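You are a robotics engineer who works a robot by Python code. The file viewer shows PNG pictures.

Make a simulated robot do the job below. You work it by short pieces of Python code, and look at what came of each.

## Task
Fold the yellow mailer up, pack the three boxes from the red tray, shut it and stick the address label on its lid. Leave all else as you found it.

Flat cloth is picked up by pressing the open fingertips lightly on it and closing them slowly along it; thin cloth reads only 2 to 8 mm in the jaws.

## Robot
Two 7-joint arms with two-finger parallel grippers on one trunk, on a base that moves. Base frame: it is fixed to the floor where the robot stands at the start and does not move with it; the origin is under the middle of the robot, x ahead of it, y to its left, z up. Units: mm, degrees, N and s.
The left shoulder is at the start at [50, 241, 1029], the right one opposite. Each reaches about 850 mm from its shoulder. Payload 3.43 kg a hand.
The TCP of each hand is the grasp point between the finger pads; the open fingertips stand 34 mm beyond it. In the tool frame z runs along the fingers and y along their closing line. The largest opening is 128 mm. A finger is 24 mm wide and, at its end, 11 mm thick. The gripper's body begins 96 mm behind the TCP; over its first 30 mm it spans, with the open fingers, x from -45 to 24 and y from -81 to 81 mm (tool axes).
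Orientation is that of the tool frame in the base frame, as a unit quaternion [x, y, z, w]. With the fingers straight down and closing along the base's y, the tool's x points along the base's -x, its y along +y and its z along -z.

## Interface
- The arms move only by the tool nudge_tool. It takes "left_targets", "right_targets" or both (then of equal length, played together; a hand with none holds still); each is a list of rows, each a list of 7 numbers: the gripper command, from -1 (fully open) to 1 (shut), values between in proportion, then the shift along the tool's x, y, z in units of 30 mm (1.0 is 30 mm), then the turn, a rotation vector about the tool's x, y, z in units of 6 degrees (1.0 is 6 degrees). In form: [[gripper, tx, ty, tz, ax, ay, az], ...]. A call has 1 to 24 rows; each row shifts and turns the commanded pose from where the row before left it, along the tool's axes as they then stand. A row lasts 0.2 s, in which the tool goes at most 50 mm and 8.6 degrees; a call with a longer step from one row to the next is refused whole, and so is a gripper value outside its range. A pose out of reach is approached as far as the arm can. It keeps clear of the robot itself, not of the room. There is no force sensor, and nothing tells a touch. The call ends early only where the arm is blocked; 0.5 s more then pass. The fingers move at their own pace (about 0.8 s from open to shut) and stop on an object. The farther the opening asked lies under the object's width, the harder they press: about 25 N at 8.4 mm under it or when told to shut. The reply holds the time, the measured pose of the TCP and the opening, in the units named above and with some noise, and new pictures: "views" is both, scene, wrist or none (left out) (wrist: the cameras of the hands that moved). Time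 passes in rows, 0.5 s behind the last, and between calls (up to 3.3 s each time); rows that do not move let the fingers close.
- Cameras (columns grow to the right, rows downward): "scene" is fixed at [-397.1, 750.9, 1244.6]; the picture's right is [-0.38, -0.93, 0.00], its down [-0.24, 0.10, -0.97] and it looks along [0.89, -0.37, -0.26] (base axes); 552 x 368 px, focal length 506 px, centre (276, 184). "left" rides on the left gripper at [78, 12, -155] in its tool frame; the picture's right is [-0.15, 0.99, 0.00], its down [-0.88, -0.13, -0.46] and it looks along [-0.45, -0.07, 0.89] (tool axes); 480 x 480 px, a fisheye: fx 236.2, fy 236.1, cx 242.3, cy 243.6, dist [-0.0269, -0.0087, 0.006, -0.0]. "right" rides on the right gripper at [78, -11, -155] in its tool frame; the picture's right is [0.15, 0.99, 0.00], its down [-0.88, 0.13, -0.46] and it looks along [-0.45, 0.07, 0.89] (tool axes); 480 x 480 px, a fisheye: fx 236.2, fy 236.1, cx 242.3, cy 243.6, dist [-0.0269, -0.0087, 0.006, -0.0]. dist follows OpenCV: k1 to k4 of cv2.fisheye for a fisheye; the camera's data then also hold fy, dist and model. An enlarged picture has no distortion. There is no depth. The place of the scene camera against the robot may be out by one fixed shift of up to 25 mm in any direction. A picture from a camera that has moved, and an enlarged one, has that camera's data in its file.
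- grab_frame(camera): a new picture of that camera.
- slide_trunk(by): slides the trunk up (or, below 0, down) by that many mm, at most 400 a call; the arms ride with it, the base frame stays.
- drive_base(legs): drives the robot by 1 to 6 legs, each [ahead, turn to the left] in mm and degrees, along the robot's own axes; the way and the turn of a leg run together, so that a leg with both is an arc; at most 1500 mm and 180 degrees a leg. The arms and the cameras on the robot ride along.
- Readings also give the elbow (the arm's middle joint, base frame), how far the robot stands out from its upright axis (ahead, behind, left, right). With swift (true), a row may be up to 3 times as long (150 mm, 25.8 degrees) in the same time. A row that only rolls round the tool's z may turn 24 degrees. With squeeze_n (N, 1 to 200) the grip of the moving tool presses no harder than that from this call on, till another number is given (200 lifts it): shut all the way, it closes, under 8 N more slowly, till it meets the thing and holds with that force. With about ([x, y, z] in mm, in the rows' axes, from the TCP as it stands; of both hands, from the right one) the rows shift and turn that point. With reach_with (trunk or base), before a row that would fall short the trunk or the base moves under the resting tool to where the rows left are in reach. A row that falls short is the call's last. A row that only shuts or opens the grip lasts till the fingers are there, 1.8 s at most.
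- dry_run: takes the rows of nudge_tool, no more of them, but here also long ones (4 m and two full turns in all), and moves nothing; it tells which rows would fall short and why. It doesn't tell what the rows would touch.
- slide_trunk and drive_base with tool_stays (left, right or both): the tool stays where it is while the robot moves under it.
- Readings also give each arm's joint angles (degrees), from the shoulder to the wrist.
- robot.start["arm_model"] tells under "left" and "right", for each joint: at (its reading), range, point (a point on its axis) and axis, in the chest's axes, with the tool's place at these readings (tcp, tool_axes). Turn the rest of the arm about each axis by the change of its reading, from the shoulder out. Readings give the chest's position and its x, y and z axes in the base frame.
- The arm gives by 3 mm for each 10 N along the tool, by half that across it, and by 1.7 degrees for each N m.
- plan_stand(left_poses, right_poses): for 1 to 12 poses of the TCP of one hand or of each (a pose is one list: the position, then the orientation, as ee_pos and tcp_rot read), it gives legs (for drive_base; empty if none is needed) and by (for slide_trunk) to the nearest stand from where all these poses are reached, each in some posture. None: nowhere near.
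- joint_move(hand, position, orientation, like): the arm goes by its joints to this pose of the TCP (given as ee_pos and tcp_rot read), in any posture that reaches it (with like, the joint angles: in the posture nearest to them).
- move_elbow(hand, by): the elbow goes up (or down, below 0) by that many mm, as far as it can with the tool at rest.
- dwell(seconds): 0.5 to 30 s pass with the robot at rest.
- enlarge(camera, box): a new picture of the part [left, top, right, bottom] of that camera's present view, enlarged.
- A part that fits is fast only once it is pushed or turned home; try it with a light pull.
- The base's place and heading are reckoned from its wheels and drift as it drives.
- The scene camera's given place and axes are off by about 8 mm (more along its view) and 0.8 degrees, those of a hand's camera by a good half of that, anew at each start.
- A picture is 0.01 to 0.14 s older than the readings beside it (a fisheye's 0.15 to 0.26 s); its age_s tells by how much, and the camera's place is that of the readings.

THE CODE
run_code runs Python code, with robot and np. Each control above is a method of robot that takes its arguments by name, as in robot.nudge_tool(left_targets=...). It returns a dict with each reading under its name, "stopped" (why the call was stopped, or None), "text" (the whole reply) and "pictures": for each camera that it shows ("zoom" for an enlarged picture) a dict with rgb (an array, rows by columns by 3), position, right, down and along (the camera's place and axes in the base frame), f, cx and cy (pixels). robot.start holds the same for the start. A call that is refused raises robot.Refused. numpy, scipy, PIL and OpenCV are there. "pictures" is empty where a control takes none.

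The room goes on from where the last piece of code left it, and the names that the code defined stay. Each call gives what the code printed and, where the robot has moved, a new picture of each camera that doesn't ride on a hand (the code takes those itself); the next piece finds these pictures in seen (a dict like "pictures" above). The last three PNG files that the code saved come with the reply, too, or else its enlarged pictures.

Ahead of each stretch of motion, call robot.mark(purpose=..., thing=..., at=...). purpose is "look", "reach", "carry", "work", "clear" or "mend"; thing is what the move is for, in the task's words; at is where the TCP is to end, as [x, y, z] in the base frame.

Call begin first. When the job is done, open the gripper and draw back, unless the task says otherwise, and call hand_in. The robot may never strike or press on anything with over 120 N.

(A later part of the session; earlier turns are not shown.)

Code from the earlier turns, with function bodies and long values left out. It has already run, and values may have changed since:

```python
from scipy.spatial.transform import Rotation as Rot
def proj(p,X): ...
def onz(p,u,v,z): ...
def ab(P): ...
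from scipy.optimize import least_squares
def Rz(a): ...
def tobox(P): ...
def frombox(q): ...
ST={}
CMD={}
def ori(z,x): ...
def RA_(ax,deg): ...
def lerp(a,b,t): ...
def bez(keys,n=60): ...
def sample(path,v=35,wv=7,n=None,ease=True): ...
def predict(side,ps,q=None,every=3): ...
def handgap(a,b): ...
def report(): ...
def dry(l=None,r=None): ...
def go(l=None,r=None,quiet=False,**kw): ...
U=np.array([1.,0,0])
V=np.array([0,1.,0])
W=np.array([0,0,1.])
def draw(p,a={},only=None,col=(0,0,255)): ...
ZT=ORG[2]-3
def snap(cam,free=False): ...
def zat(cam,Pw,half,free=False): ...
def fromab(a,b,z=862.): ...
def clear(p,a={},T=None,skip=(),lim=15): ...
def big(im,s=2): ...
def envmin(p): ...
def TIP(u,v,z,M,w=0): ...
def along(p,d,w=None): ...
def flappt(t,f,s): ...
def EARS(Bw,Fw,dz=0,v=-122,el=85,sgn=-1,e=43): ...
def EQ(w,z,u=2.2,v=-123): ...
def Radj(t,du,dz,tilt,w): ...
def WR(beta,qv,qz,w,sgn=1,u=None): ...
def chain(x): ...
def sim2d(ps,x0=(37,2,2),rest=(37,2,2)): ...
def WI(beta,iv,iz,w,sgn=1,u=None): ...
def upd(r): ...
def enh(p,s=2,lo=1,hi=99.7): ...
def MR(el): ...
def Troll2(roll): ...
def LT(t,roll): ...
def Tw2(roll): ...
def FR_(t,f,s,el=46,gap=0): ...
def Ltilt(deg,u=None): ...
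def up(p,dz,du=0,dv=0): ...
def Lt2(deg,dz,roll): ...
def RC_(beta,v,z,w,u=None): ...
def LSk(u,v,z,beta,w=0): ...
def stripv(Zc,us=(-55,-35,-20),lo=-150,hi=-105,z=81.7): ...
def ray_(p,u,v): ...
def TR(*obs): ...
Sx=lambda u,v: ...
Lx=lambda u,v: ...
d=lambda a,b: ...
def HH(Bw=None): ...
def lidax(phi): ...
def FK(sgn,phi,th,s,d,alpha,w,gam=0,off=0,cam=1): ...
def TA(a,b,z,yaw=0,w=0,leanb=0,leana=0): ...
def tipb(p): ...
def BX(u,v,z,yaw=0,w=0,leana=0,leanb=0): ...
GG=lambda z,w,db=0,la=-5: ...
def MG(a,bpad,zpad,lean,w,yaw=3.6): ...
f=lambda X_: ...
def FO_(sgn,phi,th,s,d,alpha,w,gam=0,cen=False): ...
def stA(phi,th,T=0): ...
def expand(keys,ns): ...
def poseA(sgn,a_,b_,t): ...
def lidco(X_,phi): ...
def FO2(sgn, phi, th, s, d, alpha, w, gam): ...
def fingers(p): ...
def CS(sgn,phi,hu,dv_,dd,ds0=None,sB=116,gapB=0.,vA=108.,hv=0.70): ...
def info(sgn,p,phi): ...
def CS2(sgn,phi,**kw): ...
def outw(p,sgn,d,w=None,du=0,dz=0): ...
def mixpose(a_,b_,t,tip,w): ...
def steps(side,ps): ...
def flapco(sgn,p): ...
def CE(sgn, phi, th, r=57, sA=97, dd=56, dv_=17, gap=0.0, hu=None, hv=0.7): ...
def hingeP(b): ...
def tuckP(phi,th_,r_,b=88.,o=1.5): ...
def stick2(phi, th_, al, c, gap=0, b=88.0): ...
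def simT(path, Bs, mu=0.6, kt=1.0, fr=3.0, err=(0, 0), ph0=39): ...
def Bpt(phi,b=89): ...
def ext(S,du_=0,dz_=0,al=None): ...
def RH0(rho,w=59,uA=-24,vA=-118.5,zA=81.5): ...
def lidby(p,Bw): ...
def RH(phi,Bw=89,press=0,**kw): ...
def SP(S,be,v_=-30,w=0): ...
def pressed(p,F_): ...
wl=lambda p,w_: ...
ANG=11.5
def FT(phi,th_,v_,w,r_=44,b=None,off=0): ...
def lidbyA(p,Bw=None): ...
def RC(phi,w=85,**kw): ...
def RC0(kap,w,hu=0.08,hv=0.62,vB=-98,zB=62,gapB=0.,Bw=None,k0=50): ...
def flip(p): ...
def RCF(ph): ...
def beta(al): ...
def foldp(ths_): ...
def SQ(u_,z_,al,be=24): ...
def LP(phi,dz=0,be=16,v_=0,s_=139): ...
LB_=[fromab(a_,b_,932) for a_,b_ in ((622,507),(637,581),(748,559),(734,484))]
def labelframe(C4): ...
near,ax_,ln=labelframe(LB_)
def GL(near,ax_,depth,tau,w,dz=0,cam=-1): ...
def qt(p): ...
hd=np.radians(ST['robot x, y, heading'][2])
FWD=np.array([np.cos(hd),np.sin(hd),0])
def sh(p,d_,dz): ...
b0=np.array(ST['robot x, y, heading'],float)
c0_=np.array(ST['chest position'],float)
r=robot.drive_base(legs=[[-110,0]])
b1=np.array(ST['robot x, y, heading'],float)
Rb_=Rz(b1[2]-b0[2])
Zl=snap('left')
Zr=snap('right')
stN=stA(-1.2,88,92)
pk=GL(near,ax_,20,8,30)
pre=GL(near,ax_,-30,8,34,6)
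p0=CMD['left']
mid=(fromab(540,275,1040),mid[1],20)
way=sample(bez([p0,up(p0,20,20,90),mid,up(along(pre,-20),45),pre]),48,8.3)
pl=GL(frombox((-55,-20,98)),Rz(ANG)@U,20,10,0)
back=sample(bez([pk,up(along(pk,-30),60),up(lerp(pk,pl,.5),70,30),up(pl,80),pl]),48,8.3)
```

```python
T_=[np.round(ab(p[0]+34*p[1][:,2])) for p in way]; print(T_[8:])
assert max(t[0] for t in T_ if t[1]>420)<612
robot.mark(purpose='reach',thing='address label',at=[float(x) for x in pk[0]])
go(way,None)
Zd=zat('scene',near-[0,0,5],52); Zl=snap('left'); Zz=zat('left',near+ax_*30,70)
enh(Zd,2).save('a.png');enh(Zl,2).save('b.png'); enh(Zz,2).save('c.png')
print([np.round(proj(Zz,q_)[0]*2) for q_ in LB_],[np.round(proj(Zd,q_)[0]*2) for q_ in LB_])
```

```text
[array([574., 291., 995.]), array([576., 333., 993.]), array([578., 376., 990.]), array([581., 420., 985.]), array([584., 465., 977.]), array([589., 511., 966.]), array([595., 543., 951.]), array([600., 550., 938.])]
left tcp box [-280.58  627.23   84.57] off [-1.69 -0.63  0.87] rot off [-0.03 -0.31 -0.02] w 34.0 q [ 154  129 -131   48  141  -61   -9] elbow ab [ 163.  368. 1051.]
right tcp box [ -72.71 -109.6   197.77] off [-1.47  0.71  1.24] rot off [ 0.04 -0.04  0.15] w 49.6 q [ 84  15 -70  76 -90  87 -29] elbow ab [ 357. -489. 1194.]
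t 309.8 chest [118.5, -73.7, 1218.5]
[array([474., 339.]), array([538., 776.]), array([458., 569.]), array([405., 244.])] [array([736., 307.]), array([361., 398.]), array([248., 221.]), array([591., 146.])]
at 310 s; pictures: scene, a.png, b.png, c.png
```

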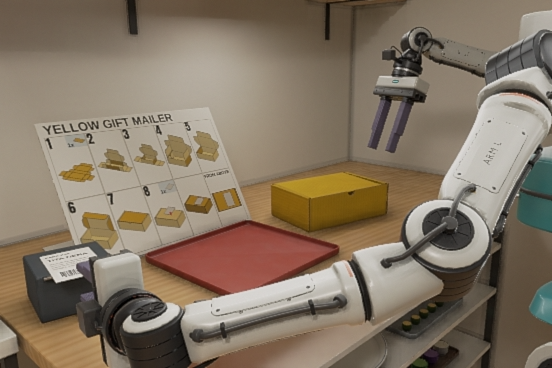

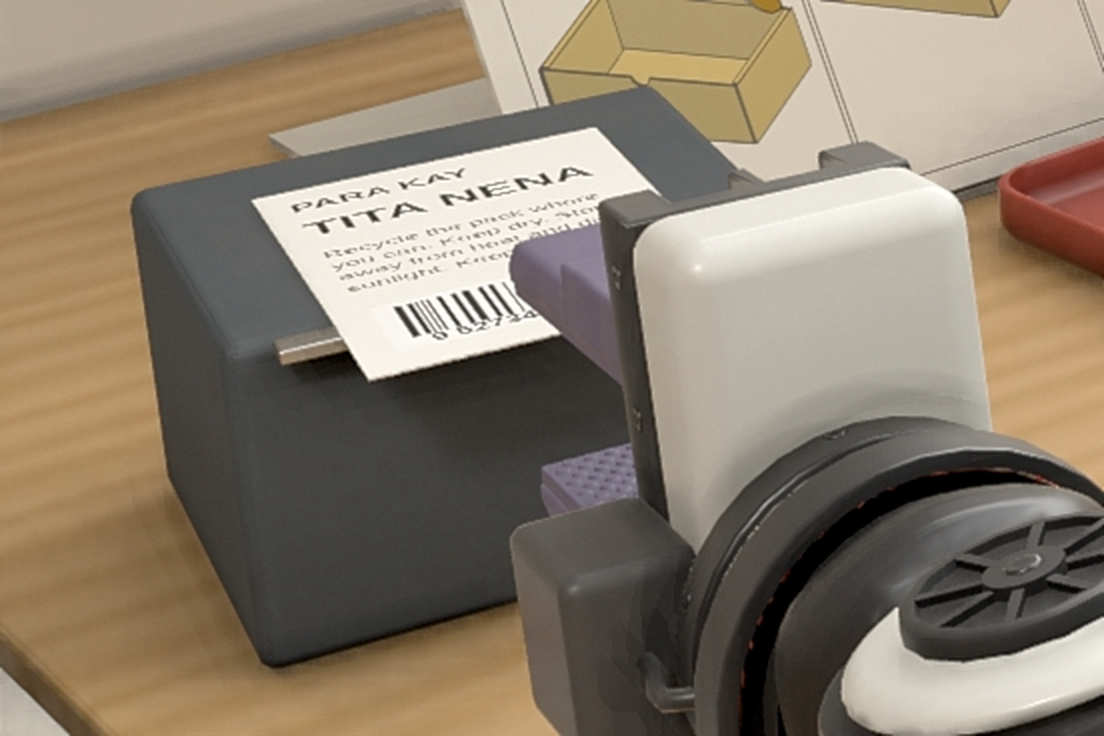

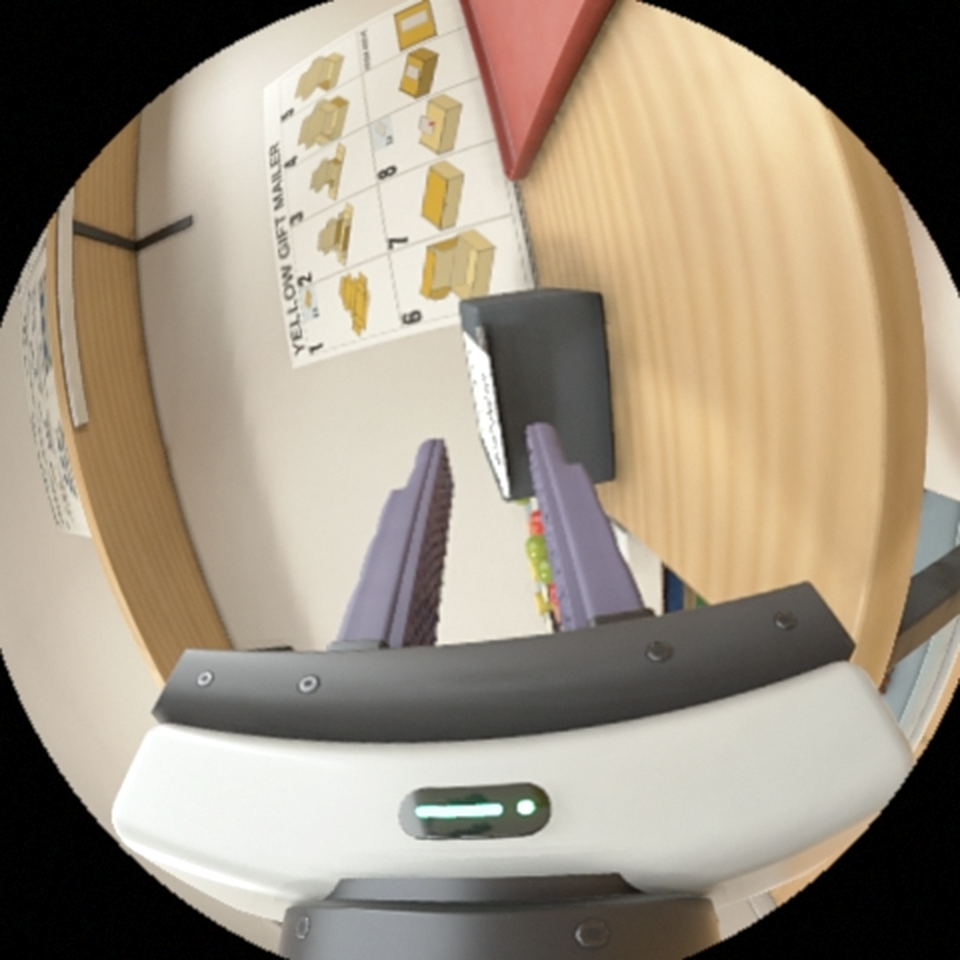

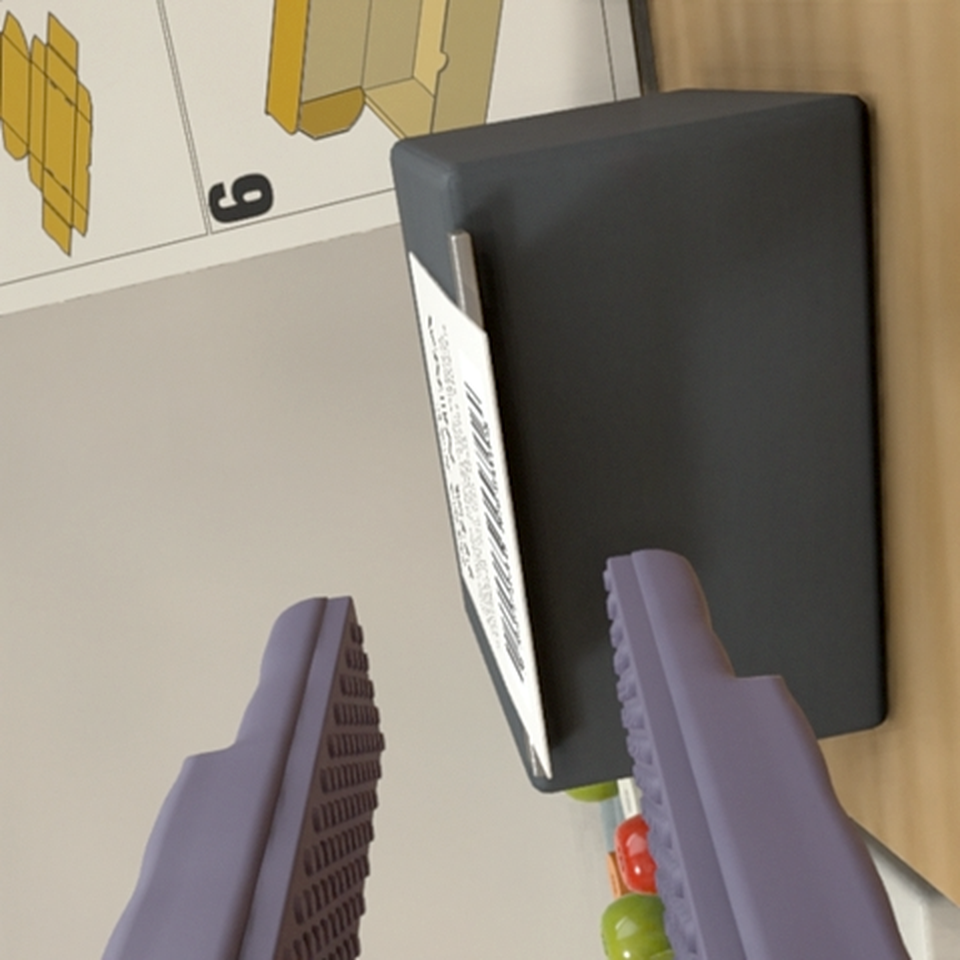

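```python
obsL={0:(486,334),1:(550,777),2:(466,583),3:(411,253)}; obsS={1:(370,380),2:(251,199),3:(596,127)}
def lab(x):
    c=np.array(x[:3]); d_=Rz(x[3])@U; l_=Rz(x[3])@V
    return [c-38*l_-W*x[4],c+38*l_-W*x[4],c+115*d_+38*l_,c+115*d_-38*l_]
def res(x,ws):
    C4=lab(x); o=[]
    for i,uv in obsL.items(): o+=list((proj(Zz,C4[i])[0]-np.array(uv)/2)/Zz['f']*np.linalg.norm(C4[i]-Zz['position'])*(0.4 if i==2 else 1))
    for i,uv in obsS.items(): o+=list((proj(Zd,C4[i]+x[5:8])[0]-np.array(uv)/2)/Zd['f']*np.linalg.norm(C4[i]-Zd['position']))
    return np.array(o+list(x[5:8]*ws)+[x[4]*0.1])
for ws in (0.03,0.2):
    rr=least_squares(res,list(near)+[13.9,0,0,0,0],args=(ws,)); print(np.round(ab(rr.x[:3]),1),np.round(rr.x[3:],1),np.round(rr.fun,1))
xl=rr.x; near2=xl[:3].copy(); ax2=Rz(xl[3])@U
for nm,uv in (('bar right front',(470,233)),('bar right back',(450,234))):
    print(nm,[np.round(Rz(-xl[3])@(onz(Zz,uv[0]/2,uv[1]/2,z_)-near2),1) for z_ in (near2[2]-.5,near2[2]-2)])
for nm,uv in (('foot right',(866,97)),('foot left',(887,722))): print(nm,np.round(Rz(-xl[3])@(onz(Zz,uv[0]/2,uv[1]/2,ZT)-near2),1))
print('bar left, scene',np.round(Rz(-xl[3])@(onz(Zd,279/2,353/2,near2[2]+xl[7])-xl[5:8]-near2),1),'foot',np.round(Rz(-xl[3])@(onz(Zd,272/2,667/2,ZT+xl[7])-xl[5:8]-near2),1))
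pm=CMD['left']; print('pad tips predicted',[np.round(proj(Zz,pm[0]+pm[1]@np.array([12,sg*17,34]))[0]*2) for sg in (1,-1)])
```

```text
[629.8 544.4 930.7] [14.6  0.7 -5.4 -3.6  7.9] [ 0.   0.5 -0.   0.2 -0.2 -1.1  0.1 -0.3  0.6  0.1 -0.2  0.2 -0.4 -0.3 -0.2 -0.1  0.2  0.1]
[629.5 544.3 930.9] [14.6  0.9  1.  -3.   5.3] [ 0.1  0.5 -0.   0.3 -0.3 -1.1 -0.1 -0.4  0.5  0.   0.1  0.3 -0.7 -0.1  0.2 -0.6  1.1  0.1]
bar right front [array([ -1.6, -53.3,  -0.5]), array([ 11.6, -51.7,  -2. ])]
bar right back [array([ 27.3, -50.3,  -0.5]), array([ 42.2, -48.5,  -2. ])]
foot right [ 28.2 -60.  -71.9]
foot left [ 26.3  54.2 -71.9]
bar left, scene [23.3 50.7  0. ] foot [ 30.3  58.9 -71.9]
pad tips predicted [array([609., 554.]), array([368., 588.])]
at 310 s; pictures: none, as the robot has not moved
```

```python
near2[2]=929.4; TAU=8.5
ap=[GL(near2,ax2,-14,TAU,30,3.5),GL(near2,ax2,2,TAU,24,1.5),GL(near2,ax2,13,TAU,18,0.4),GL(near2,ax2,17,TAU,14),GL(near2,ax2,17,TAU,0)]
print(steps('left',ap),[round(envmin(p)['table'],1) for p in ap])
robot.mark(purpose='reach',thing='address label',at=[float(x) for x in ap[-1][0]])
go(ap,None)
Zd=zat('scene',near-[0,0,5],52); Zl=snap('left'); Zz=zat('left',near+ax_*30,80)
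enh(Zd,2).save('a.png'); enh(Zz,2).save('c.png')
```

```text
(np.float64(16.715432578471702), np.float64(0.8434352740943799)) [np.float64(12.0), np.float64(10.0), np.float64(8.9), np.float64(8.5), np.float64(8.5)]
left tcp box [-232.02  629.19   84.27] off [-0.08 -0.78  8.87] rot off [ 0.11 -1.28 -0.13] w 0.1 q [ 165  127 -138   44  139  -58  -10] elbow ab [ 200.  366. 1043.]
right tcp box [ -72.79 -111.02  198.27] off [-1.55 -0.71  1.74] rot off [ 0.2  -0.05  0.15] w 49.6 q [ 84  15 -70  76 -90  87 -29] elbow ab [ 357. -489. 1194.]
t 311.9 chest [117.9, -73.8, 1219.3]
at 312 s; pictures: scene, a.png, c.png
```

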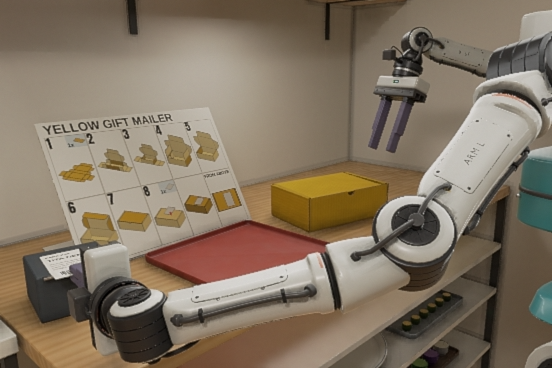

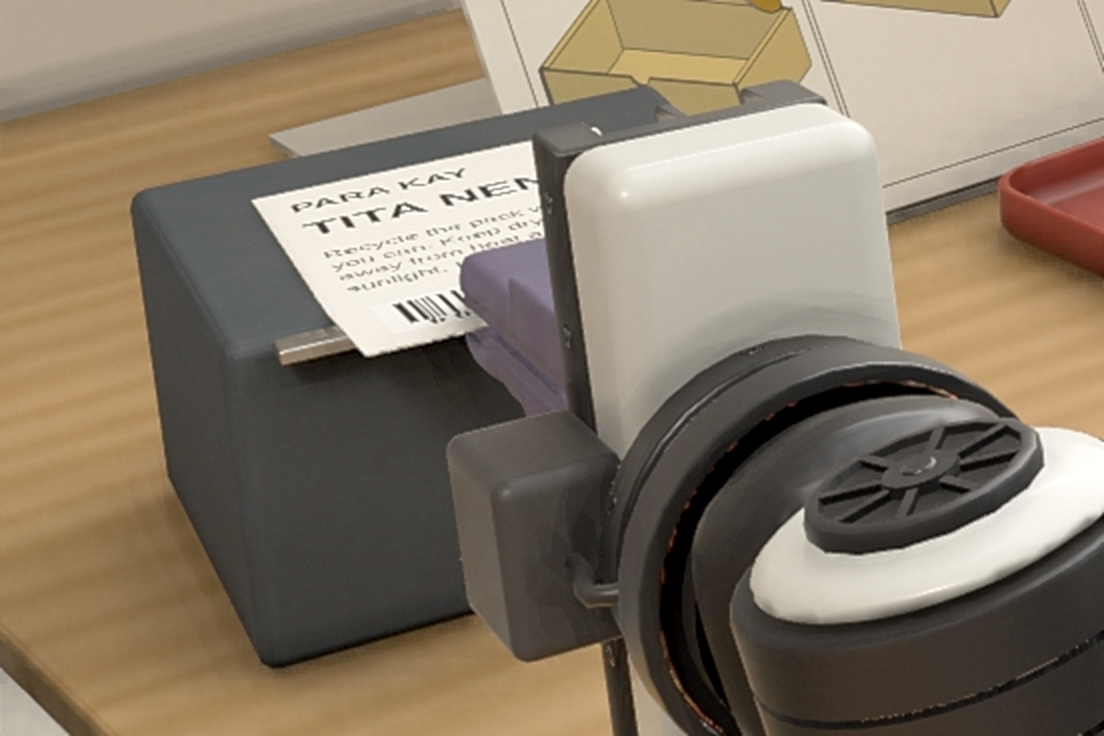

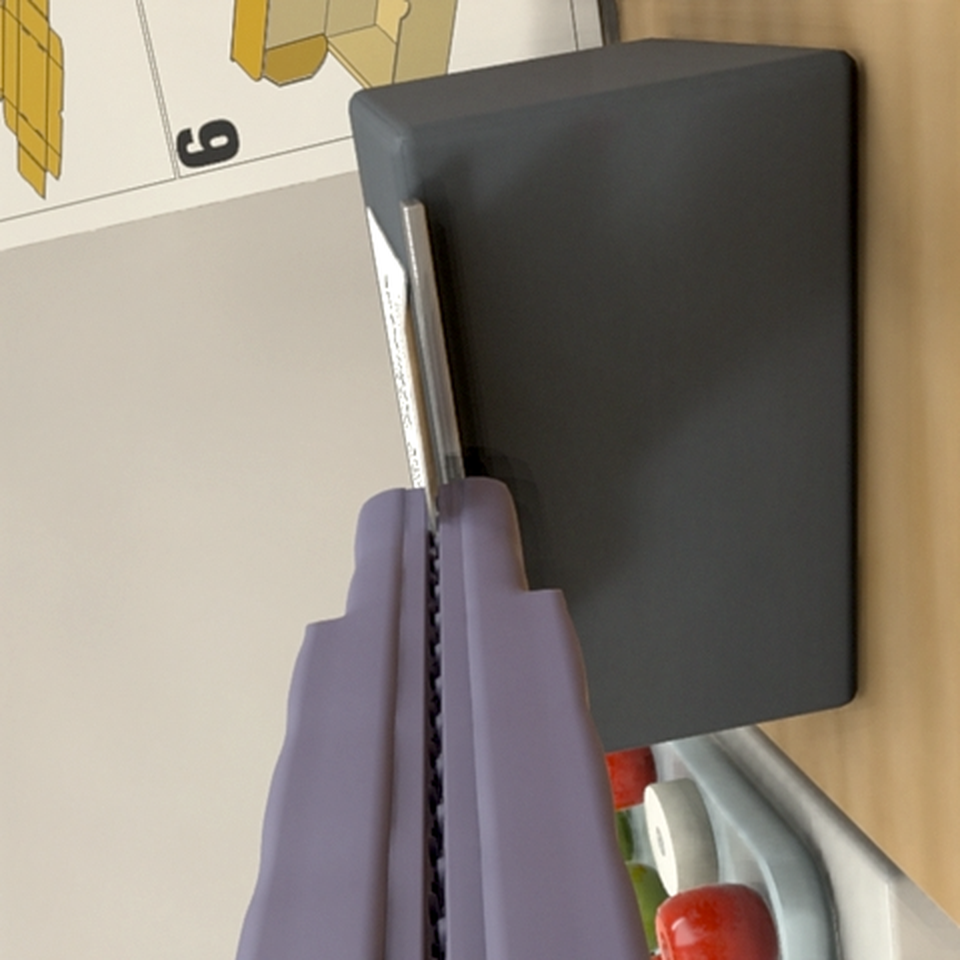

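```python
pm=CMD['left']; low=pm[0]+pm[1]@np.array([0,82,-106]); print(np.round(ab(low),1))
Zd=zat('scene',low+[0,0,20],45); enh(Zd,2).save('a.png')
try:
    Zz=zat('right',low+[0,0,40],40); enh(Zz,2).save('b.png')
except Exception as e: print(e)
enh(snap('left'),2).save('c.png')
print(ST['left_joint angles'],ST['left_ee_pos'],np.round(pm[0],1),ST['stopped'])
```

```text
[498.3 569.2 869. ]
[164.6, 127.2, -138.0, 43.5, 138.6, -58.4, -9.5] [320.5, 756.2, 943.3] [320.4 757.  934.4] None
at 312 s; pictures: a.png, b.png, c.png
```

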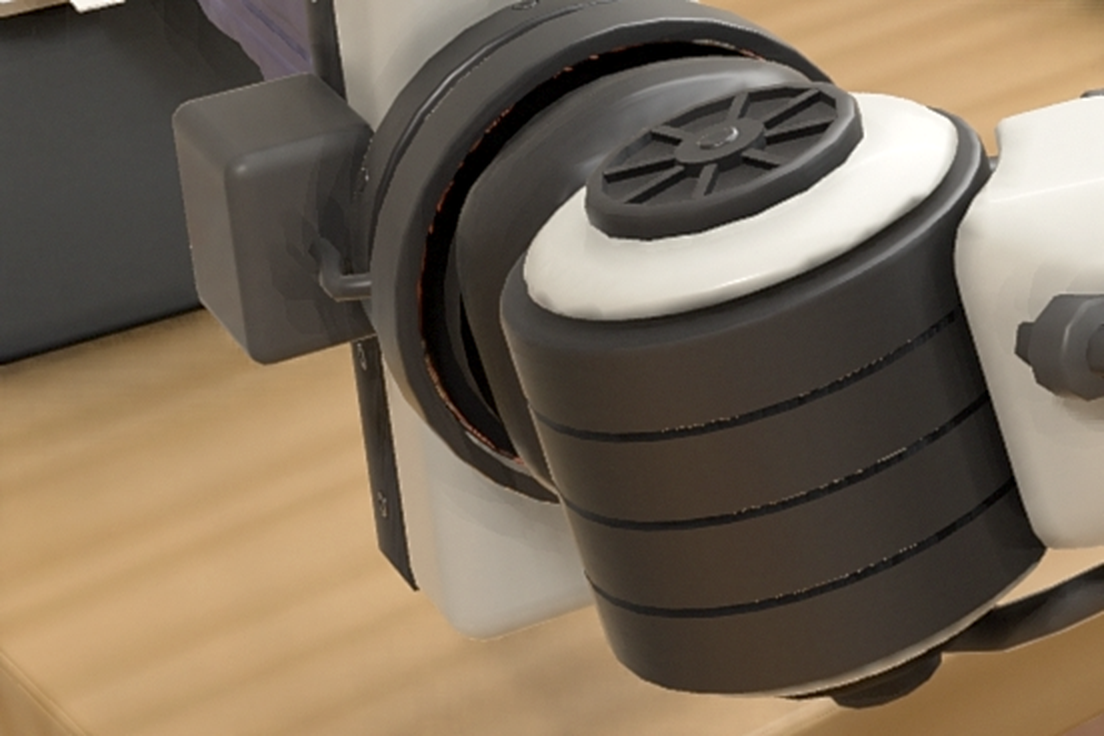

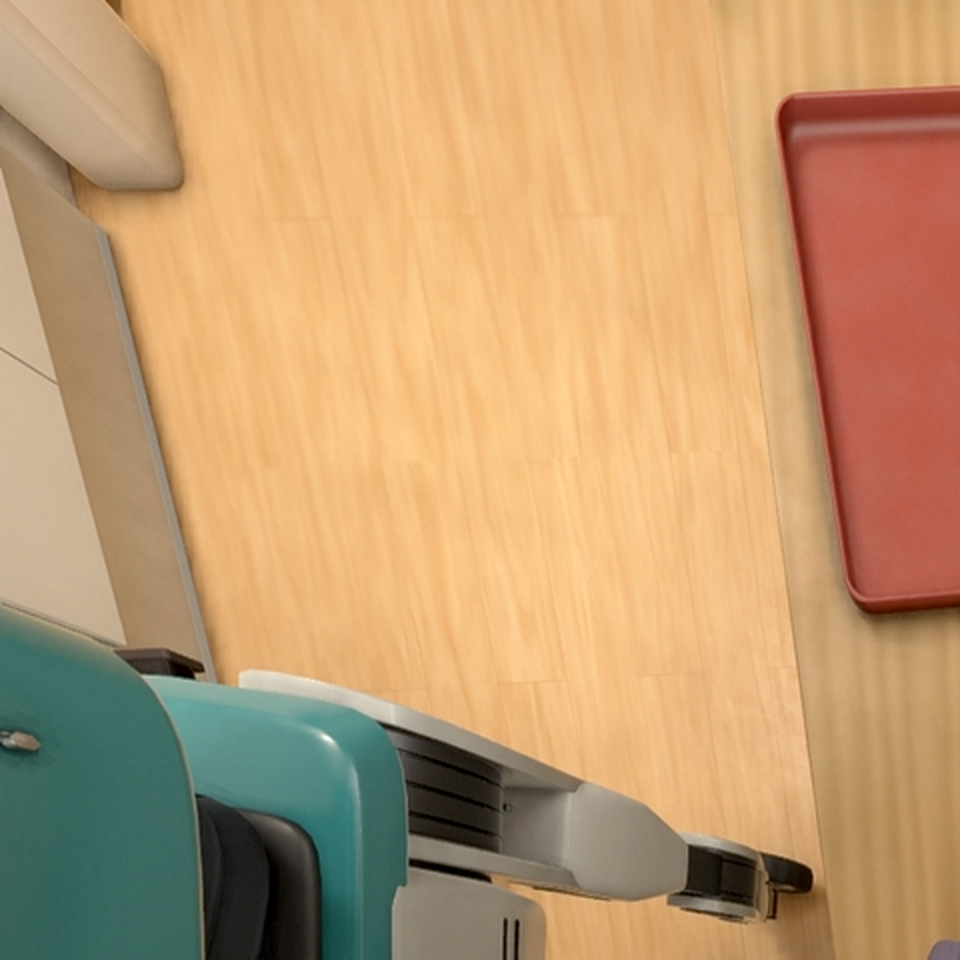

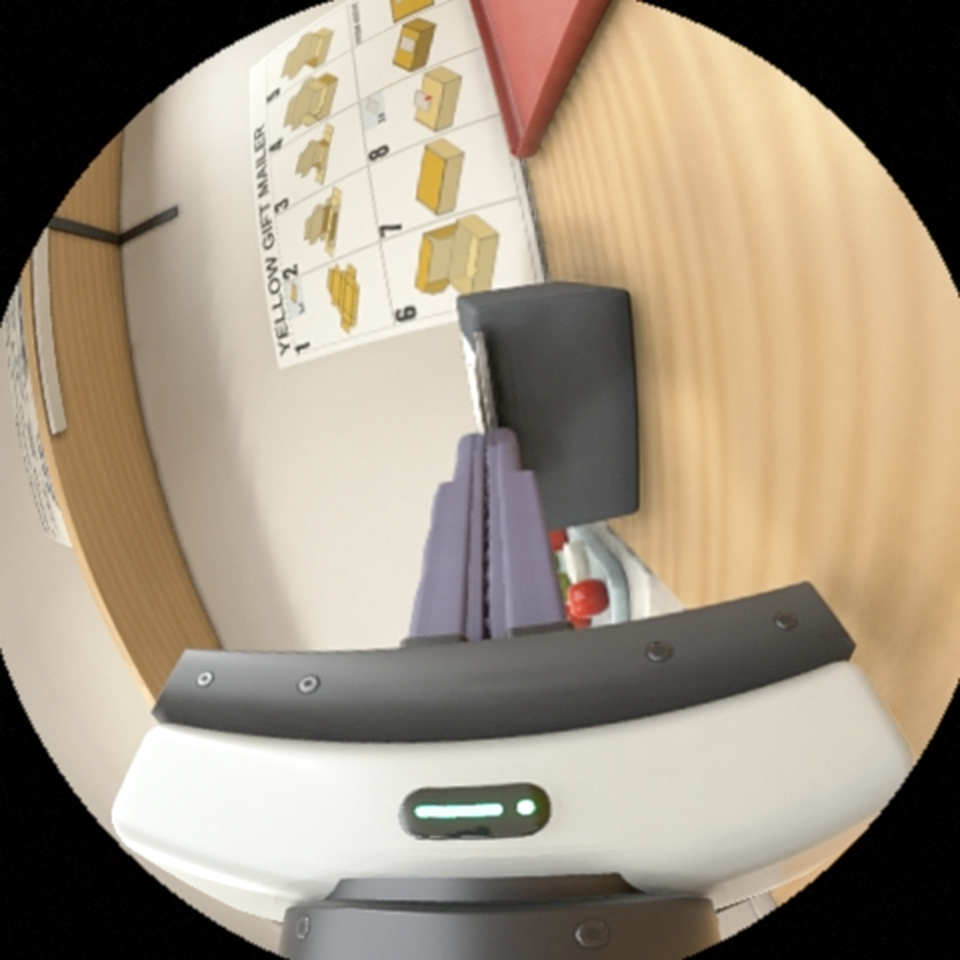

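```python
pe=[GL(near2,ax2,17-b_,TAU+t_,0,z_) for b_,z_,t_ in ((0,9,0),(1,15,0.5),(4,23,1),(9,33,1.5),(16,45,2),(25,58,2))]
robot.mark(purpose='carry',thing='address label',at=[float(x) for x in pe[-1][0]])
go(pe,None)
Zd=zat('scene',near+[0,0,20],52); Zl=snap('left'); Zz=zat('left',near+ax_*30+[0,0,30],80)
enh(Zd,2).save('a.png'); enh(Zz,2).save('c.png')
```

```text
left tcp box [-258.58  627.04  136.27] off [-1.88 -1.6   1.7 ] rot off [ 0.36 -0.05  0.11] w 0.1 q [ 147  127 -126   59  137  -53    3] elbow ab [ 152.  379. 1069.]
right tcp box [ -72.95 -109.76  197.77] off [-1.7   0.55  1.24] rot off [0.13 0.03 0.17] w 49.6 q [ 84  15 -70  76 -90  87 -29] elbow ab [ 357. -489. 1194.]
t 313.4 chest [118.3, -73.4, 1218.9]
at 313 s; pictures: scene, a.png, c.png
```

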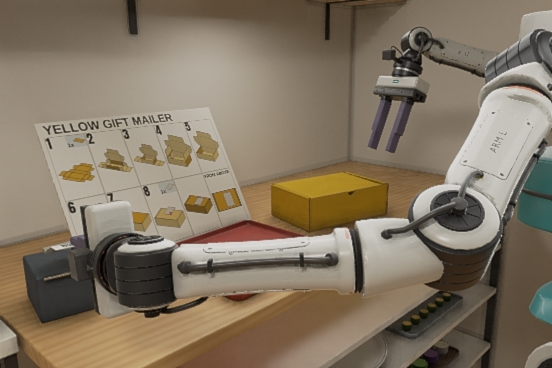

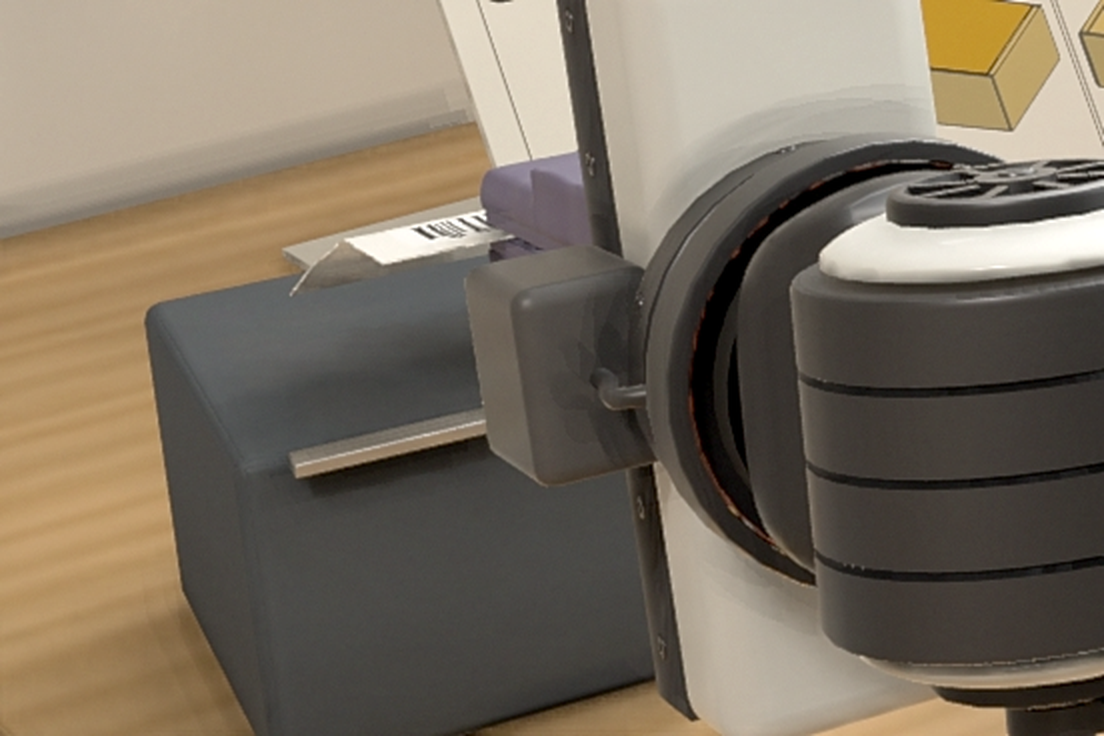

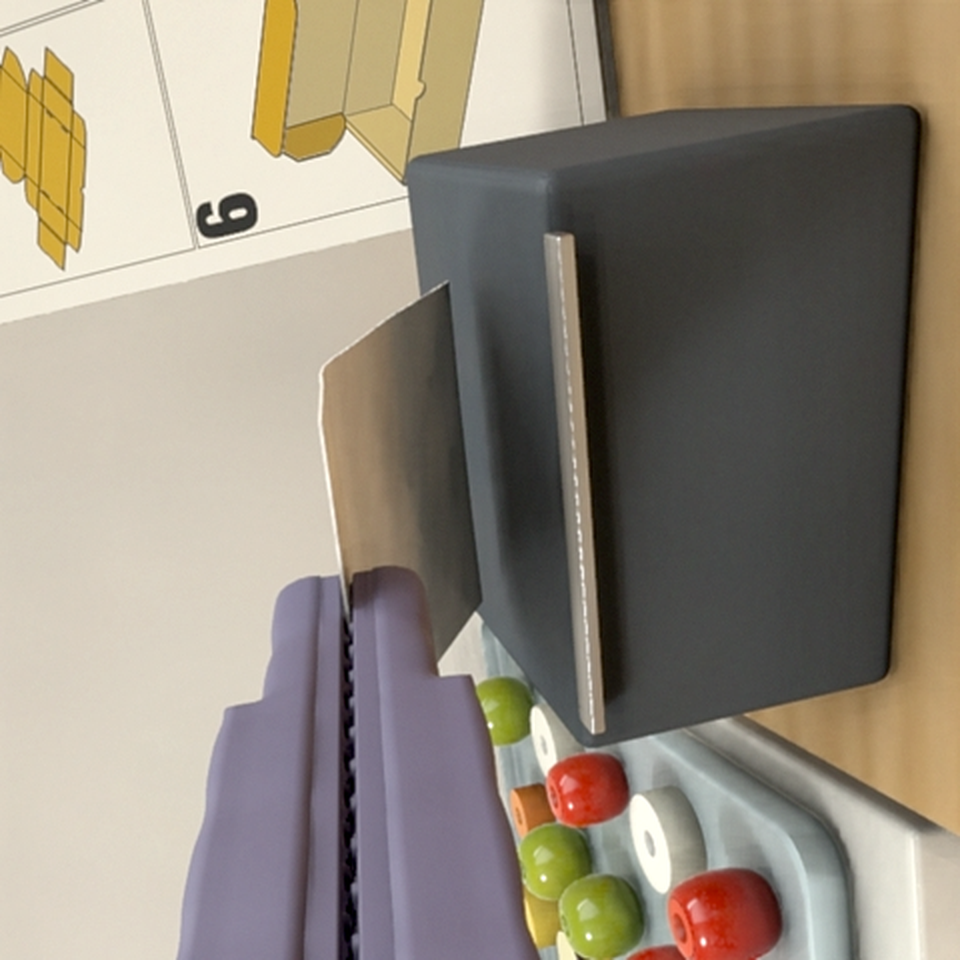

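```python
Pm_=np.array(ST['left_ee_pos']); Mm_=Rot.from_quat(ST['left_tcp_rot']).as_matrix(); tipm=Pm_+34*Mm_[:,2]
def resh(x):
    # far edge centre in tool axes from the tip, yaw, near edge centre
    c=np.array(x[:3]); l_=np.array([np.cos(x[3]),0,np.sin(x[3])]); n_=np.array([x[4],0,x[5]])
    Wd=lambda q:tipm+Mm_@q; o=[]
    for q,uv in ((c+38*l_,(448,283)),(c-38*l_,(482,602)),(n_+38*l_,(322,372))): o+=list((proj(Zz,Wd(q))[0]-np.array(uv)/2)/Zz['f']*250)
    for q,uv in ((c-38*l_,(291,295)),(n_-38*l_,(383,265))): o+=list((proj(Zd,Wd(q)+xl[5:8]+x[6:9])[0]-np.array(uv)/2)/Zd['f']*1050)
    return np.array(o+list(x[6:9]*0.4)+[x[3]*60])
rr=least_squares(resh,[0,25,90,0,0,-17,0,0,0]); print(np.round(rr.x,2),np.round(rr.fun,1)); xh=rr.x
print('chord',np.hypot(xh[1],xh[2]),'far edge world drop',np.round((Mm_@xh[:3]),1))
```

```text
[ 2.24 24.03 93.47  0.01  4.67 -6.52 -1.14  3.79 -3.87] [-2.9 -0.5 -2.6 -0.5 -1.3  1.6 -0.2  3.6  0.5 -3.7 -0.5  1.5 -1.5  0.3]
chord 96.50943290065221 far edge world drop [ 85.2  20.3 -40.6]
at 313 s; pictures: none, as the robot has not moved
```

```python
def HL(u_,v_,z_,tau,w=0,yaw=0):
    ax=Rz(ANG+yaw)@U; return GL(frombox((u_,v_,z_)),ax,0,tau,w)
MP=RA_(V,-1.1)@Rz(-15)@RA_(U,38)@ori(-W,V)
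def PR(u_,v_,z_,w=0):
    # lowest fingertip edge at (u,v,z)
    low=MP@np.array([-11,0,0]); return TIP(u_-low[0],v_-low[1],z_-low[2],MP,w)
print(np.round(MP,2).T.tolist())
p0=CMD['left']; hov=HL(-31,-19,134,10.5)
cw=sample(bez([p0,up(p0,35,-20,-40),up(lerp(p0,hov,.5),55,0),up(hov,40,0,60),hov]),46,8)
r0=CMD['right']; RH_=PR(18,-82,140,0)
rw=sample(bez([r0,up(lerp(r0,RH_,.5),5),RH_]),20,5,n=len(cw))
print(len(cw),steps('left',cw),steps('right',rw),min(handgap(a_,b_) for a_,b_ in zip(cw,rw)))
print([tipb(p).tolist() for p in cw[-6:]])
predict('left',cw+[HL(-42,-19,93,13)],every=4); predict('right',rw+[PR(18,-20,100),PR(18,-20,77),PR(0,-20,77,90)],every=4)
dry(cw+[HL(-37,-19,112,12),HL(-42,-19,93,13)],rw+[PR(18,-50,120),PR(18,-20,90)])
```

```text
[[0.19, 0.76, 0.62], [0.97, -0.26, 0.02], [0.17, 0.59, -0.78]]
17 (np.float64(43.93401072649625), np.float64(0.21879728135806617)) (np.float64(5.761771189362123), np.float64(1.439346903194427)) 51.847904424527734
[[-76.7, 150.8, 167.0], [-63.0, 109.0, 163.5], [-50.1, 67.3, 158.4], [-38.6, 25.5, 150.6], [-32.2, -5.4, 141.0], [-31.0, -19.0, 134.0]]
left 0 [ 142  129 -124   68  136  -50    7] err 0 elbow ab [ 131.  374. 1067.] wrist [ 354.  575. 1047.]
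left 4 [ 123  135 -127  111  126  -17   27] err 0 elbow ab [  63.  368. 1094.] wrist [ 361.  405. 1073.]
left 8 [  93  106 -126  134  139   34   25] err 0 elbow ab [ 175.  418. 1203.] wrist [ 378.  234. 1079.]
left 12 [  89   62 -127  136  157   76   23] err 0 elbow ab [ 392.  332. 1205.] wrist [ 395.   62. 1072.]
left 16 [  76   34 -112  122  164   90   19] err 0 elbow ab [ 462.  207. 1145.] wrist [ 396.  -67. 1042.]
left 17 [  72   33 -115  120  162   90   21] err 0 elbow ab [ 458.  203. 1128.] wrist [ 387.  -65. 1013.]
right 0 [ 84  15 -70  75 -90  87 -29] err 0 elbow ab [ 355. -488. 1193.] wrist [ 573. -298. 1273.]
right 4 [ 82  15 -69  73 -91  82 -29] err 0 elbow ab [ 353. -490. 1185.] wrist [ 583. -311. 1261.]
right 8 [ 80  15 -68  70 -92  77 -29] err 0 elbow ab [ 352. -490. 1175.] wrist [ 591. -323. 1248.]
right 12 [ 78  15 -67  68 -93  72 -29] err 0 elbow ab [ 351. -489. 1166.] wrist [ 600. -334. 1232.]
right 16 [ 77  14 -66  65 -93  69 -30] err 0 elbow ab [ 350. -486. 1158.] wrist [ 606. -341. 1218.]
right 19 [ 72   7 -70  62 -99  61 -26] err 0 elbow ab [ 357. -447. 1130.] wrist [ 603. -276. 1155.]
dry: 19 rows; every row is in reach | hand gap 42
at 313 s; pictures: scene
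```

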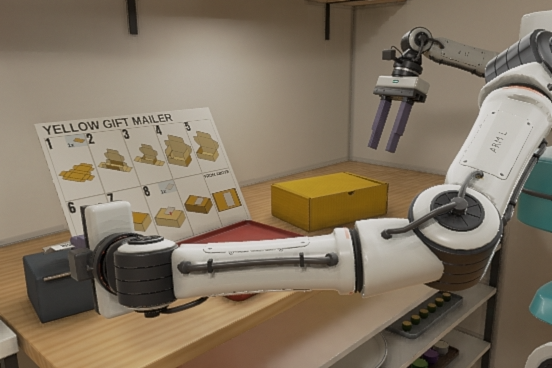

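```python
hov=HL(-31,-19,141,10.5)
cw=sample(bez([p0,up(p0,35,-20,-40),up(lerp(p0,hov,.5),55,0),up(hov,35,0,60),hov]),44,8)
rw=sample(bez([r0,up(lerp(r0,RH_,.5),5),RH_]),20,5,n=len(cw))
robot.mark(purpose='carry',thing='address label',at=[float(x) for x in hov[0]])
go(cw,rw)
Zs_=zat('scene',frombox((0,0,90)),50); Zl=zat('left',frombox((0,-20,100)),120); Zr=zat('right',frombox((0,0,90)),130)
enh(Zs_,2).save('a.png'); enh(Zl,2).save('b.png'); enh(Zr,2).save('c.png')
```

```text
left tcp box [-64.14 -20.83 147.07] off [ 0.29 -1.83 -0.13] rot off [ 0.26 -0.03  0.11] w 0.1 q [  72   36 -107  123  162   89   14] elbow ab [ 456.  212. 1128.]
right tcp box [ 13.89 -93.24 175.97] off [-0.29  0.61  2.47] rot off [ 0.32 -0.12  0.03] w 0.0 q [ 77  14 -66  66 -93  68 -30] elbow ab [ 350. -486. 1156.]
t 318.1 chest [118.4, -73.4, 1219.2]
at 318 s; pictures: scene, a.png, b.png, c.png
```

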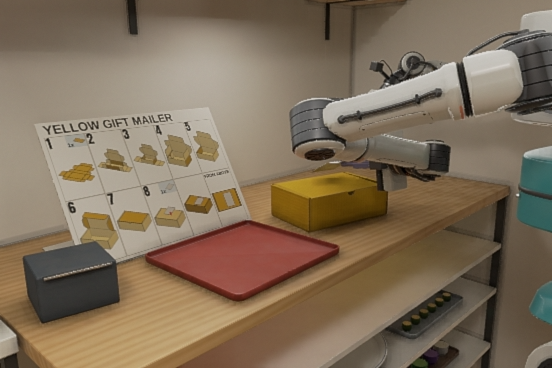

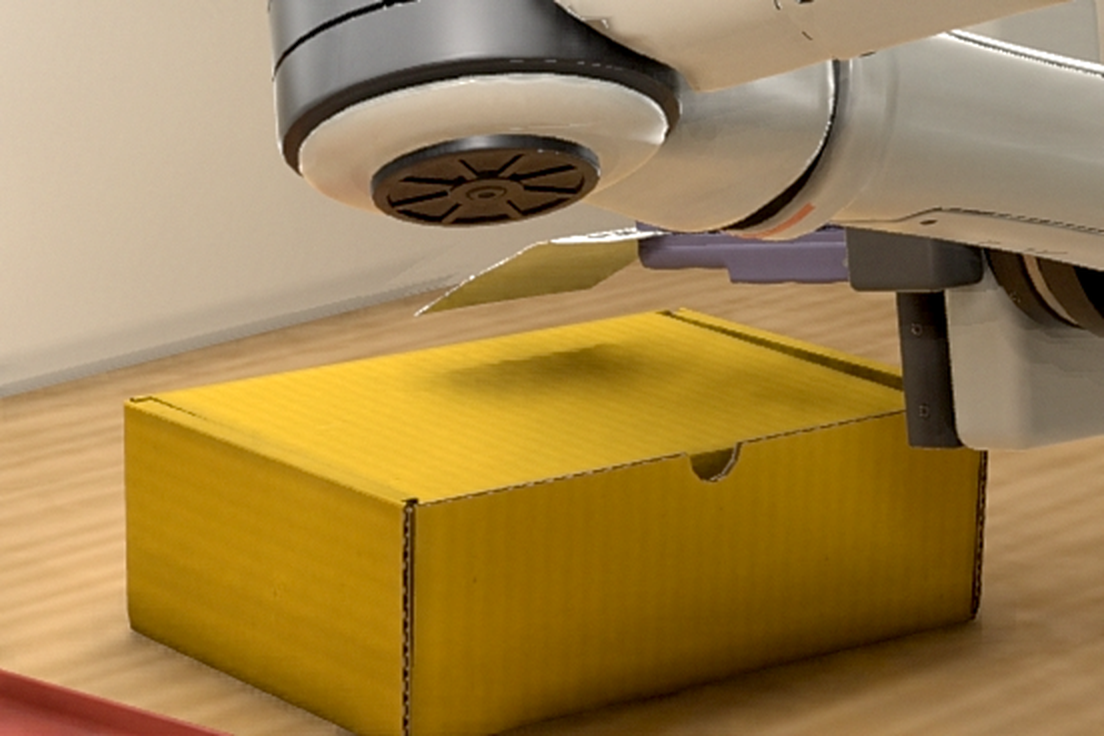

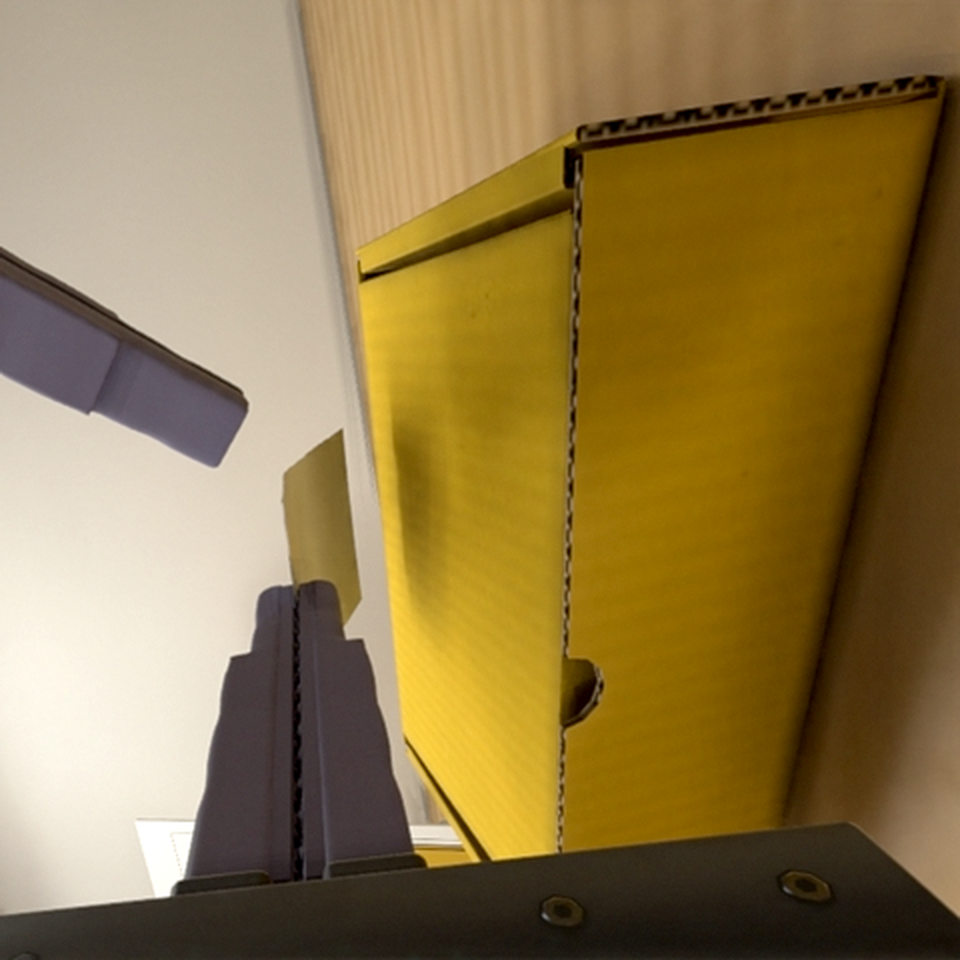

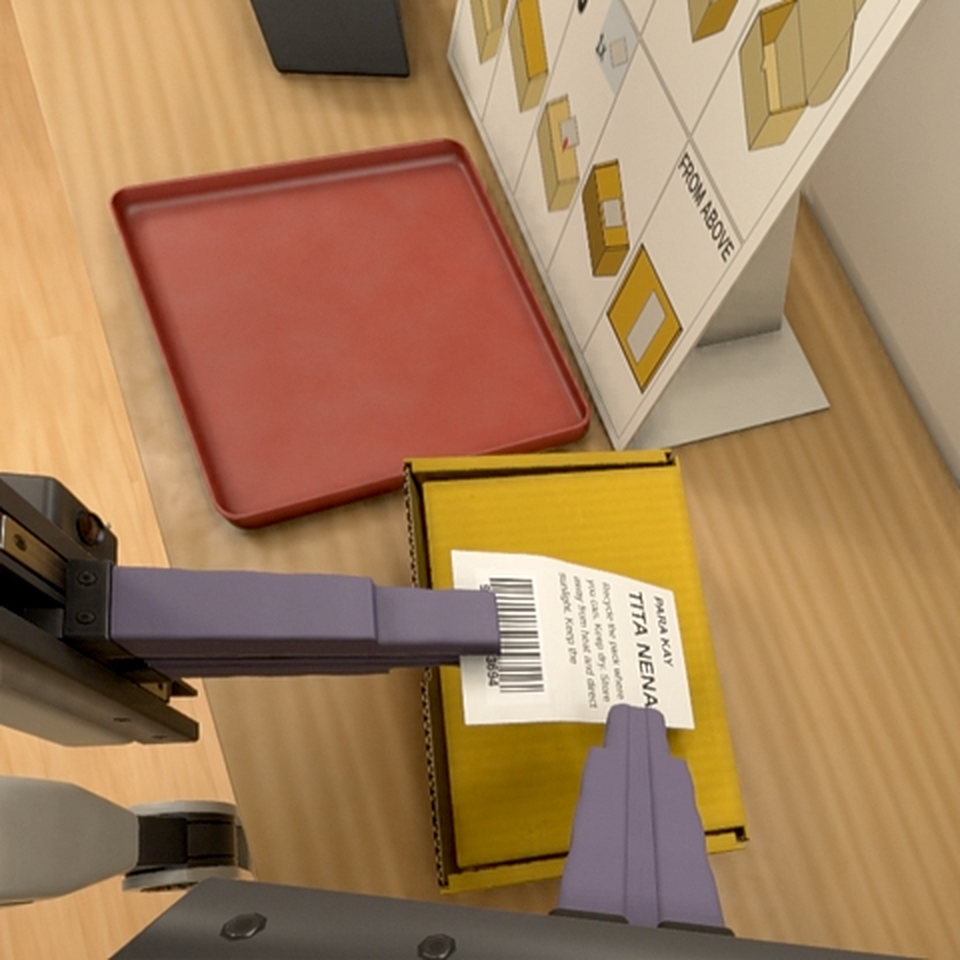

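```python
def T3(*o):
    X_,e_=TR(*o); return np.round(tobox(X_),1),e_
print('box FR',T3((Zr,443,893),(Zl,577,126)))
print('box BR',T3((Zr,748,848),(Zl,357,250),(Zs_,684,308)))
print('box FL',T3((Zr,404,460),(Zs_,402,501)))
print('box BL',T3((Zr,678,451),(Zs_,124,402)))
for nm,uv in (('FL',(404,460)),('BL',(678,451)),('BR',(748,848)),('FR',(443,893))): print(nm,np.round(tobox(onz(Zr,uv[0]/2,uv[1]/2,ZT+81.5)),1))
print('L cam FR',np.round(tobox(onz(Zl,944/2,80/2,ZT)),1))
print('near right',T3((Zr,467,724),(Zl,283,473)))
print('far left',T3((Zr,672,589),(Zs_,415,316),(Zl,361,600)))
print('far right',T3((Zr,694,729),(Zl,342,429),(Zs_,590,289)))
print('kink left',T3((Zr,545,556),(Zs_,540,243)))
for nm,uv in (('near left',(451,550)),('near right',(467,724))): print(nm,np.round(tobox(onz(Zr,uv[0]/2,uv[1]/2,ZT+144.1)),1))
for nm,uv in (('upper finger tip l',(496,592)),('upper finger tip r',(500,652))): print(nm,np.round(tobox(onz(Zr,uv[0]/2,uv[1]/2,ZT+151)),1))
```

```text
box FR (array([-120.7, -124.7,  261.4]), [133.7, 133.7])
box BR (array([-155. , -105.1,  183. ]), [213.9, 55.4, 162.3])
box FL (array([ 213. , -248. , -254.9]), [53.4, 53.4])
box BL (array([ 733.2, -293.6, -225.9]), [131.5, 131.5])
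FL [-80.5 120.6  81.5]
BL [ 81.2 121.5  81.5]
BR [  80.7 -123.7   81.5]
FR [ -76.4 -124.6   81.5]
L cam FR [ -73.  -123.7    0. ]
near right (array([-102.9, -112.9,  241.2]), [134.6, 134.6])
far left (array([-124. ,  -51.6,  179.2]), [210.2, 153.5, 83.6])
far right (array([-142.6,  -88.7,  186.7]), [205.2, 68.2, 144.6])
kink left (array([ 234.6, -375.2,  -20.9]), [92.4, 92.4])
near left [-47.6  17.1 144.1]
near right [-47.2 -60.3 144.1]
upper finger tip l [-30.1  -7.9 151. ]
upper finger tip r [-30.9 -34.1 151. ]
at 318 s; pictures: none, as the robot has not moved
```

```python
def T3(*o):
    X_,e_=TR(*[(p,u_/2,v_/2) for p,u_,v_ in o]); return np.round(tobox(X_),1),e_
print('box FR',T3((Zr,443,893),(Zl,577,126)))
print('box BR',T3((Zr,748,848),(Zl,357,250),(Zs_,684,308)))
print('box FL',T3((Zr,404,460),(Zs_,402,501)))
print('box BL',T3((Zr,678,451),(Zs_,124,402)))
print('near right',T3((Zr,467,724),(Zl,283,473)))
print('far left',T3((Zr,672,589),(Zs_,415,316),(Zl,361,600)))
print('far right',T3((Zr,694,729),(Zl,342,429),(Zs_,590,289)))
print('kink left',T3((Zr,545,556),(Zs_,540,243)))
print('lid front right',T3((Zr,458,868),(Zl,570,211)))
```

```text
box FR (array([ -76.2, -124.7,   82.3]), [0.1, 0.1])
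box BR (array([  80.5, -123.5,   81.2]), [0.4, 0.8, 0.9])
box FL (array([-79.8, 120.4,  82.5]), [0.7, 0.7])
box BL (array([ 80.5, 120.6,  80.9]), [1.3, 1.3])
near right (array([-46.5, -63.9, 144.2]), [3.4, 3.4])
far left (array([ 57.1,  16.6, 101.5]), [0.7, 1.2, 0.9])
far right (array([ 56.7, -60.2, 101. ]), [0.4, 1.0, 0.9])
kink left (array([ -9. ,  15.4, 137.6]), [1.0, 1.0])
lid front right (array([ -68.9, -112.7,   78.8]), [0.6, 0.6])
at 318 s; pictures: none, as the robot has not moved
```

```python
lw=[HL(-30,-19.2,130,10.5,yaw=.3),HL(-29.6,-19.2,120,11,yaw=.3),HL(-33.3,-19.2,111,11.5,yaw=.3),HL(-36.3,-19.2,102,12.3,yaw=.3),HL(-37.8,-19.2,96,13,yaw=.3),HL(-38.3,-19.2,92.5,13,yaw=.3)]
r0=CMD['right']; r1=PR(40,-52,106); rw=[lerp(r0,r1,t_) for t_ in (0.08,0.22,0.42,0.66,0.88,1)]
print([round(handgap(a_,b_)) for a_,b_ in zip(lw,rw)],envmin(lw[-1]),clear(lw[-1],stA(-1,88,92),lim=8))
dry(lw+[lw[-1]],rw+[PR(42,-31,76)])
robot.mark(purpose='carry',thing='address label',at=[float(x) for x in lw[-1][0]])
go(lw,rw)
Zs_=zat('scene',frombox((0,0,80)),45); Zl=zat('left',frombox((0,-20,90)),100); Zr=zat('right',frombox((0,0,80)),140)
enh(Zs_,2).save('a.png'); enh(Zl,2).save('b.png'); enh(Zr,2).save('c.png')
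```

```text
[51, 53, 58, 62, 66, 68] {'table': np.float64(41.84529175231319), 'wall': np.float64(533.261856447514), 'tray': np.float64(146.0812124350397), 'sheet': np.float64(233.07297403405352)} ['Lid/f+ 5']
dry: 7 rows; every row is in reach | hand gap 51
left tcp box [-70.37 -18.85  98.77] off [ 1.06  0.52 -1.38] rot off [ 0.24 -0.56 -0.05] w 0.1 q [  64   35 -106  119  158   87   14] elbow ab [ 443.  215. 1100.]
right tcp box [ 35.3  -64.23 141.67] off [-0.88 -0.38  2.17] rot off [ 0.3  -0.18  0.18] w 0.0 q [ 76   6 -67  52 -94  65 -36] elbow ab [ 365. -447. 1153.]
t 319.7 chest [118.3, -73.3, 1218.4]
at 320 s; pictures: scene, a.png, b.png, c.png
```

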